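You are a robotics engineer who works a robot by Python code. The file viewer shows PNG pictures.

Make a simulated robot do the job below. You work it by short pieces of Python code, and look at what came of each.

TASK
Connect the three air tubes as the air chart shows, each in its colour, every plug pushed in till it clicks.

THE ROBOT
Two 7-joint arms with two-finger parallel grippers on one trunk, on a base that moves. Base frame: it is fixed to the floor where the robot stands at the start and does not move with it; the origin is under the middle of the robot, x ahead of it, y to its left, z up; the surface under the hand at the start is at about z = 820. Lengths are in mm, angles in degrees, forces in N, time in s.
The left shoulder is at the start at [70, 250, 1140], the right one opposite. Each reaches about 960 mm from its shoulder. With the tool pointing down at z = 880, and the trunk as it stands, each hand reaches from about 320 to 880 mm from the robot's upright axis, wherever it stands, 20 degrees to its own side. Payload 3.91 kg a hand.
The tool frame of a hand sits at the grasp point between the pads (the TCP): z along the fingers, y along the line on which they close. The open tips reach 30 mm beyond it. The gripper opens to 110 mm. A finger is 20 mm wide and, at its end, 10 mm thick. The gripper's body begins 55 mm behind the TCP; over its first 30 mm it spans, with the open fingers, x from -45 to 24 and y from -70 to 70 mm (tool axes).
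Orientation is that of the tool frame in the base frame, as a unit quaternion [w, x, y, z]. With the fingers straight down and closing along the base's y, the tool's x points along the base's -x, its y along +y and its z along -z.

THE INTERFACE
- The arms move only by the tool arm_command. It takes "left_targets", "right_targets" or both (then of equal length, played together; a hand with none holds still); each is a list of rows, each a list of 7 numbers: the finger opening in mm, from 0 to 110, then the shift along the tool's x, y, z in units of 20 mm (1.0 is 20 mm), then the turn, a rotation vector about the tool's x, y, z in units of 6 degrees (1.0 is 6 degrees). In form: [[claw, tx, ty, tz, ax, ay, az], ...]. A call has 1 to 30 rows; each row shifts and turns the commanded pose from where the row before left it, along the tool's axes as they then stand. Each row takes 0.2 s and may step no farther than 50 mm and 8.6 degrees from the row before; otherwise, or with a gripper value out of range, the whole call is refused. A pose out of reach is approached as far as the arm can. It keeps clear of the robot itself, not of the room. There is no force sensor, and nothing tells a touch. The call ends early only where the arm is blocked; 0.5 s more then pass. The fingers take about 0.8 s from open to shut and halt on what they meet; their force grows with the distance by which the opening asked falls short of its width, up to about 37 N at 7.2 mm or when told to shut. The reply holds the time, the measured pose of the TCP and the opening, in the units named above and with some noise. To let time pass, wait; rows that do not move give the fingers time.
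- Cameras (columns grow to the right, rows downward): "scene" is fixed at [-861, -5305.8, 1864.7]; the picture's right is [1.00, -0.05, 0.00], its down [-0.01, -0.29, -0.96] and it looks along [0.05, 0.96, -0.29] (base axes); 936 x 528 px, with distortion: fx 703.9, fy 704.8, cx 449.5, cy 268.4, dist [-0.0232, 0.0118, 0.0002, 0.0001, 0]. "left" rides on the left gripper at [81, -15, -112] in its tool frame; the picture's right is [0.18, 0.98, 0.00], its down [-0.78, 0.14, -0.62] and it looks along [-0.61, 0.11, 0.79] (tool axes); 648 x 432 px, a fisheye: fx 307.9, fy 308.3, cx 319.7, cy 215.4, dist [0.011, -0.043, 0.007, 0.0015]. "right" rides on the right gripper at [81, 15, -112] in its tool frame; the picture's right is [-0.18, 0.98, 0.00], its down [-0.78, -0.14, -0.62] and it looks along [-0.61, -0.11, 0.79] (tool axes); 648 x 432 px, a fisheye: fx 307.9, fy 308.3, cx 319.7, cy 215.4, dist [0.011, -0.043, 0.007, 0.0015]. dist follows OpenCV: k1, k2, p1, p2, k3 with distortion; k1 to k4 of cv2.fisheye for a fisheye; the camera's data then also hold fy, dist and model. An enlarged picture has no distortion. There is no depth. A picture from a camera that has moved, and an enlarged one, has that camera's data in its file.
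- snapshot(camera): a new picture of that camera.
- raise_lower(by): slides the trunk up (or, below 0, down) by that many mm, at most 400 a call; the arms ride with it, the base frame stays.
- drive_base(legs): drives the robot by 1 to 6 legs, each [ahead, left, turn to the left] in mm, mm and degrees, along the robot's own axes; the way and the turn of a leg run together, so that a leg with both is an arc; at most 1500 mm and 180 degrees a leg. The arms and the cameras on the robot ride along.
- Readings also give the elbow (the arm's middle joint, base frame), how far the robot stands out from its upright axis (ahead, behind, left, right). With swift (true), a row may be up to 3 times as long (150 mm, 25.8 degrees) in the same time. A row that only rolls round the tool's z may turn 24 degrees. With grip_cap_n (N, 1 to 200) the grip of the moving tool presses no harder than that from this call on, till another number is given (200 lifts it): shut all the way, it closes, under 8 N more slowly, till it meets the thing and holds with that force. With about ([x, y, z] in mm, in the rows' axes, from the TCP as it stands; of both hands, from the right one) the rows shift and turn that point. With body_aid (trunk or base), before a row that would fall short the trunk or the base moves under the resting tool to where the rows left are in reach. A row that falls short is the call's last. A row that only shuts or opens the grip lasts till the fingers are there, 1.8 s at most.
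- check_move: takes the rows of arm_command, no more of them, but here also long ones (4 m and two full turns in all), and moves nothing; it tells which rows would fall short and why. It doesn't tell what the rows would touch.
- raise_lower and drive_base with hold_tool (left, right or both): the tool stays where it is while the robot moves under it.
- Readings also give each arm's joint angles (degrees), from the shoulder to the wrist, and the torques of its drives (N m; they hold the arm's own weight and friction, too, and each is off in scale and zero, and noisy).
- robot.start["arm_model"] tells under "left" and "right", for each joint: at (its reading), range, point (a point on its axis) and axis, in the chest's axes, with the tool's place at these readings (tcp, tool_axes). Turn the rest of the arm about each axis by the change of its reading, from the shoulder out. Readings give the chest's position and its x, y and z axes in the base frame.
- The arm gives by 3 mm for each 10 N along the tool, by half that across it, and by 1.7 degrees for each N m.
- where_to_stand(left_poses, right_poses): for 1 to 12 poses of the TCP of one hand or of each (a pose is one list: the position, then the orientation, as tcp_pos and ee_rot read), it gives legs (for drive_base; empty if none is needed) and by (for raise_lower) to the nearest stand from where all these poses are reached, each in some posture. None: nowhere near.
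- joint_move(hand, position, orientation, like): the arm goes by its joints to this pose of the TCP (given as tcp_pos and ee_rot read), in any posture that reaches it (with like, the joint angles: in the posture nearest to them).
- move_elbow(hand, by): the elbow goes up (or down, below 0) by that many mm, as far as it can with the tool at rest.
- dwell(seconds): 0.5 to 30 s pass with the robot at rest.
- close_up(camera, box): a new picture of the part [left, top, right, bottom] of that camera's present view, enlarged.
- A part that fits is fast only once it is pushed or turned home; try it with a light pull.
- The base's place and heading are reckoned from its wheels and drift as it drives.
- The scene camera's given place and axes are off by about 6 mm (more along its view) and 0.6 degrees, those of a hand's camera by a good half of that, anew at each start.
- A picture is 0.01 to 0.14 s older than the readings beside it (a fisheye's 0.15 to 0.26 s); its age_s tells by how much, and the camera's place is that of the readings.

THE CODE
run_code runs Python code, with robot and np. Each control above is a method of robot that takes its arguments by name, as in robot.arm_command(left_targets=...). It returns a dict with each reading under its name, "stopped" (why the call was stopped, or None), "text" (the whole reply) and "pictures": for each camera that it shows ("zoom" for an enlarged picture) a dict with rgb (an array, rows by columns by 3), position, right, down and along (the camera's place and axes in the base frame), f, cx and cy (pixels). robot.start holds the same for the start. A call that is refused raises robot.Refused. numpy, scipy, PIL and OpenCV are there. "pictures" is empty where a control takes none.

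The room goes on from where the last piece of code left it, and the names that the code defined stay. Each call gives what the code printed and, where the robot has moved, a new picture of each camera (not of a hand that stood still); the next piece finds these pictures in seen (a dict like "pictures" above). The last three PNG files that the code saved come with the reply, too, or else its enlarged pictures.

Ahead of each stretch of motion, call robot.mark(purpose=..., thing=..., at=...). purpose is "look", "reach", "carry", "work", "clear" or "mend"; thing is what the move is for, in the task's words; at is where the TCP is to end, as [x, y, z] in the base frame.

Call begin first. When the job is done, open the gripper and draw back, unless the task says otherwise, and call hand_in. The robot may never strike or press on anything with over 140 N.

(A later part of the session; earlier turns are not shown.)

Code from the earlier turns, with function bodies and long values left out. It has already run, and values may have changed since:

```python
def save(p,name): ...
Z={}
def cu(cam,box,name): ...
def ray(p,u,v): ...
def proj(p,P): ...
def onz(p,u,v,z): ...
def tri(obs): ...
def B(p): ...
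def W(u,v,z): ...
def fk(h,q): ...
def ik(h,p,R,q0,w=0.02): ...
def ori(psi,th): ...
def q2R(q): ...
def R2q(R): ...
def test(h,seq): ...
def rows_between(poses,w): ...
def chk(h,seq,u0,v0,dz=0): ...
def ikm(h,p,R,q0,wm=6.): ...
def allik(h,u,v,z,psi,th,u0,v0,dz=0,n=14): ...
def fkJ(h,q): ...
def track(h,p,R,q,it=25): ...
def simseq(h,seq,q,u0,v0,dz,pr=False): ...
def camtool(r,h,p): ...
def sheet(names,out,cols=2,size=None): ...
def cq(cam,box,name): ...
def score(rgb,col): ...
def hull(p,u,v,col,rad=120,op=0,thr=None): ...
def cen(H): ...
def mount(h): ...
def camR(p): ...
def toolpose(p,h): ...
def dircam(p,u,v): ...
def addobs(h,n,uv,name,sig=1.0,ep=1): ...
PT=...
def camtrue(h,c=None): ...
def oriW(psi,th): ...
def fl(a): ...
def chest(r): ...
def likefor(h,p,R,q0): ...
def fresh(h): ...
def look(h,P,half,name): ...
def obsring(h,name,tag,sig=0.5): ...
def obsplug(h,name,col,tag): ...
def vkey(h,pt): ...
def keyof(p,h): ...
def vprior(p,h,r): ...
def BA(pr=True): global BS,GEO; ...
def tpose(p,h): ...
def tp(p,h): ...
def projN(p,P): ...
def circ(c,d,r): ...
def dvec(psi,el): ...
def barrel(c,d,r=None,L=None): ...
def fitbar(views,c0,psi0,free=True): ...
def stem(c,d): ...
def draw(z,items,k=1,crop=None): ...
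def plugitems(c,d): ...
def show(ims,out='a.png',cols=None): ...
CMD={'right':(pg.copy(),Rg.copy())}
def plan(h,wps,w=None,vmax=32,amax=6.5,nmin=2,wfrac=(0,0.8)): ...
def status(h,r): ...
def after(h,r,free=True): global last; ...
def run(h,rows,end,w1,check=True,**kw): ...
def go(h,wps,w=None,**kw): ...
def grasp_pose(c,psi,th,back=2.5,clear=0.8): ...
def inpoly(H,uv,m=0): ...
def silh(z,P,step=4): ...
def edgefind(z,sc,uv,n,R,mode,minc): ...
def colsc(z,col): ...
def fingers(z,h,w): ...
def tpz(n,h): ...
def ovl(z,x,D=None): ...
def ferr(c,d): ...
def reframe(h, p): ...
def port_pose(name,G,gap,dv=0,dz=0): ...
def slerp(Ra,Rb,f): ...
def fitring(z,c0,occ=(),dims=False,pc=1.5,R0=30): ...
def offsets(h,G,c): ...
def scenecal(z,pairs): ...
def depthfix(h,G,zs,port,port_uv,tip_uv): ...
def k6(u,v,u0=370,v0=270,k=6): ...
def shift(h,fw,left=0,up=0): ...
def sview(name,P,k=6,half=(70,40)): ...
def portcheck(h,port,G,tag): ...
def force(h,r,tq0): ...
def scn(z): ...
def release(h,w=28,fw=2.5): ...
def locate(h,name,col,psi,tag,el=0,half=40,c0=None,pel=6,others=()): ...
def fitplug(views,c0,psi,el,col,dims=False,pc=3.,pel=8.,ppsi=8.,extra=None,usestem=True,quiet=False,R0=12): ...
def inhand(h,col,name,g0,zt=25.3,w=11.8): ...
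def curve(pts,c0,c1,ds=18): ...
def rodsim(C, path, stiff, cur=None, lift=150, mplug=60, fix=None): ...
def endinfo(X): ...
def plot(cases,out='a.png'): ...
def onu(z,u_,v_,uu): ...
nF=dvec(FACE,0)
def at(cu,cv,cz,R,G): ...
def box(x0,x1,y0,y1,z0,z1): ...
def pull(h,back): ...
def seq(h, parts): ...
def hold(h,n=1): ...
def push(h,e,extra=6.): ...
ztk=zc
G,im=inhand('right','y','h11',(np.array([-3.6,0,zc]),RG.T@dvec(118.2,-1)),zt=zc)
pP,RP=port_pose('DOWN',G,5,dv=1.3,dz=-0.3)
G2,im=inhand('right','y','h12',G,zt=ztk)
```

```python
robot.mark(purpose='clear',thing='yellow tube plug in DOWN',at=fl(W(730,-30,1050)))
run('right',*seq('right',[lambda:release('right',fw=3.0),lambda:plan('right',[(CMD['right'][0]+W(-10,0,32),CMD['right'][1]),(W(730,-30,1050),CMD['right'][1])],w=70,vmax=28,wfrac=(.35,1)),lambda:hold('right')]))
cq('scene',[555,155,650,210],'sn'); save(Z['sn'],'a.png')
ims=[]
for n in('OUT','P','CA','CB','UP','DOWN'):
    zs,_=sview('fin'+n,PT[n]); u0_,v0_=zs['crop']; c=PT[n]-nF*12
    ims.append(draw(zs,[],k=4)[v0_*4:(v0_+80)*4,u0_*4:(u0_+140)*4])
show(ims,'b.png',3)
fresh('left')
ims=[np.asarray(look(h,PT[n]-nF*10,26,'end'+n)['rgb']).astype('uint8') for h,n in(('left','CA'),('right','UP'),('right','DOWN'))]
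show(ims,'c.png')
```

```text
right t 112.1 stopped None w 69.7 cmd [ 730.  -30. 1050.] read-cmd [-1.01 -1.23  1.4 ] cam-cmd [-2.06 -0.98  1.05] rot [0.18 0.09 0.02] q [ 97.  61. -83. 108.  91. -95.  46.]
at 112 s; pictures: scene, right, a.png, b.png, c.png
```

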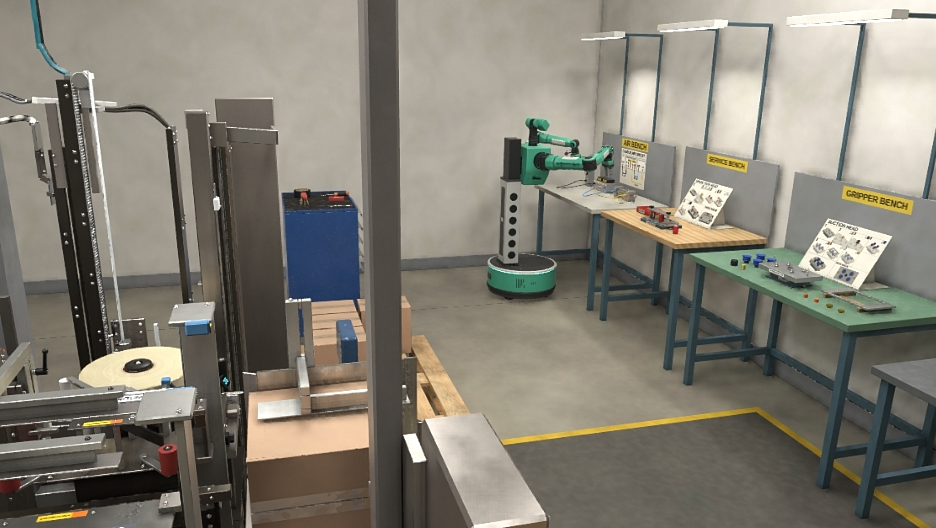

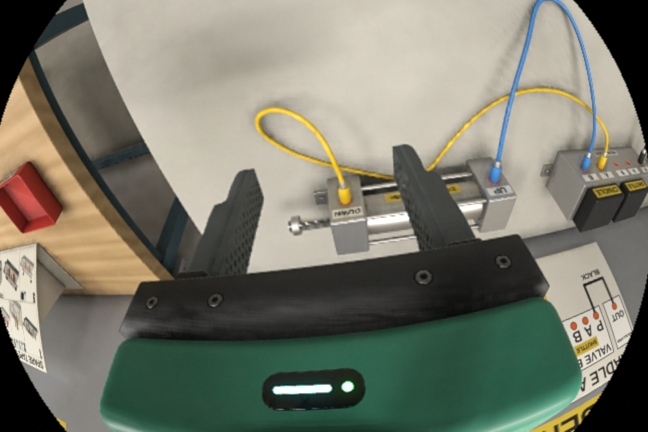

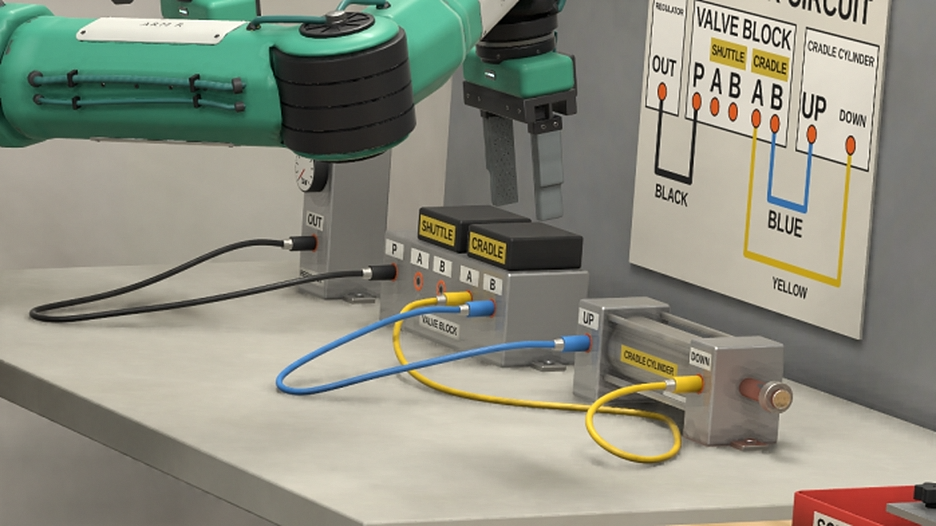

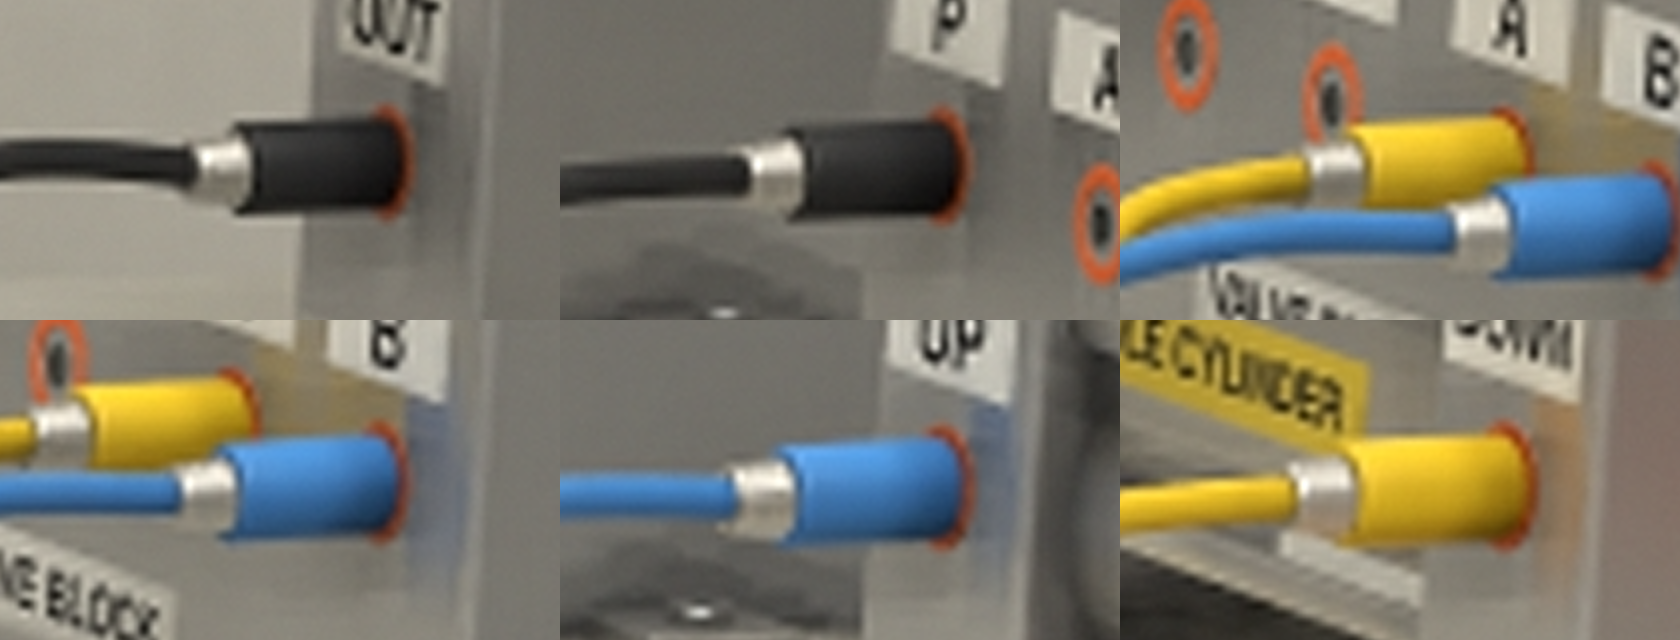

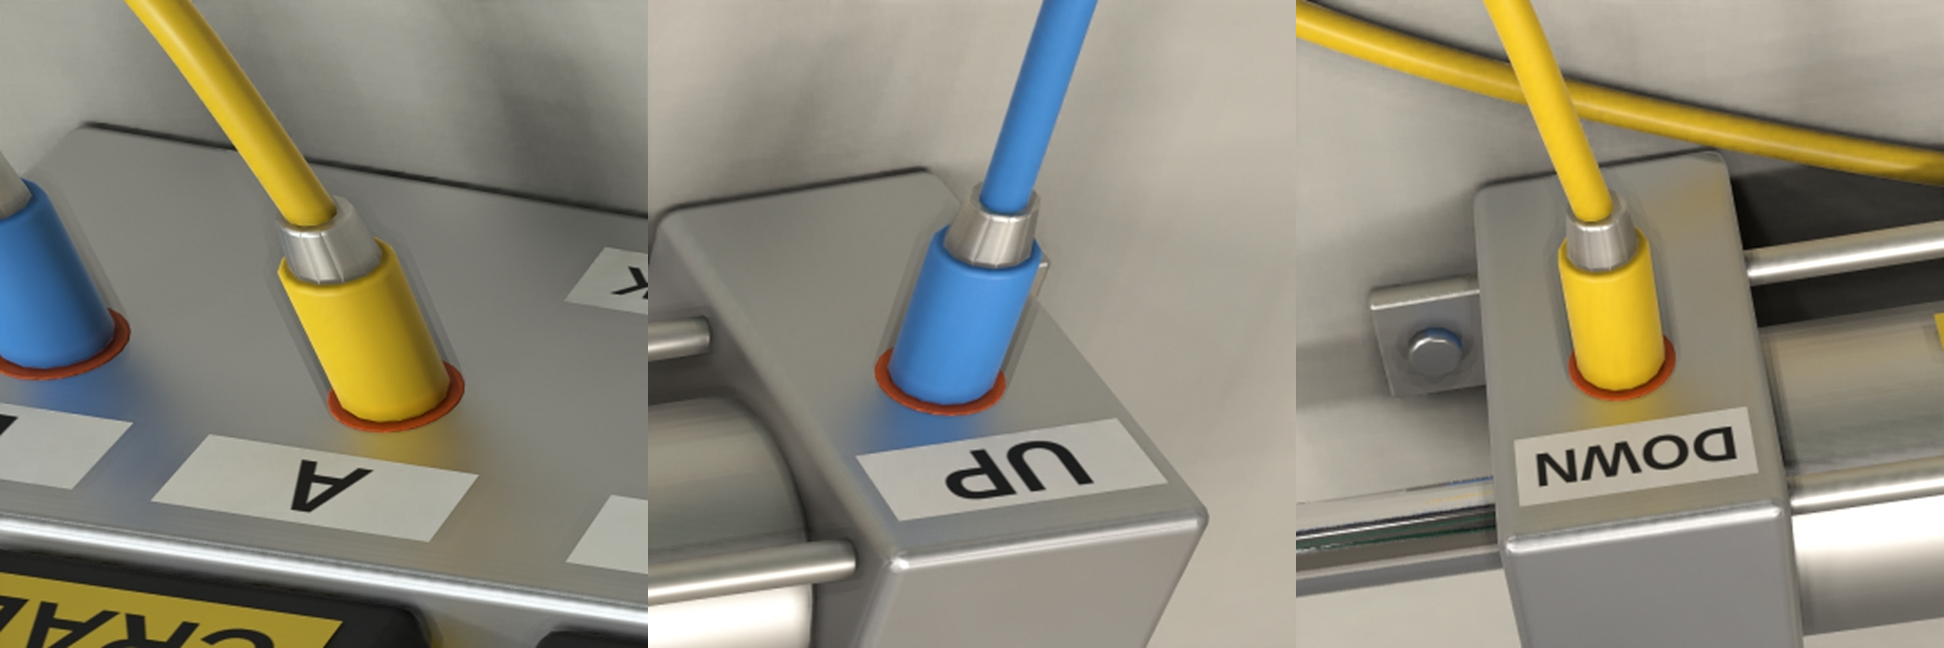

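Request:
hand_in()

```text
Handed in.
```

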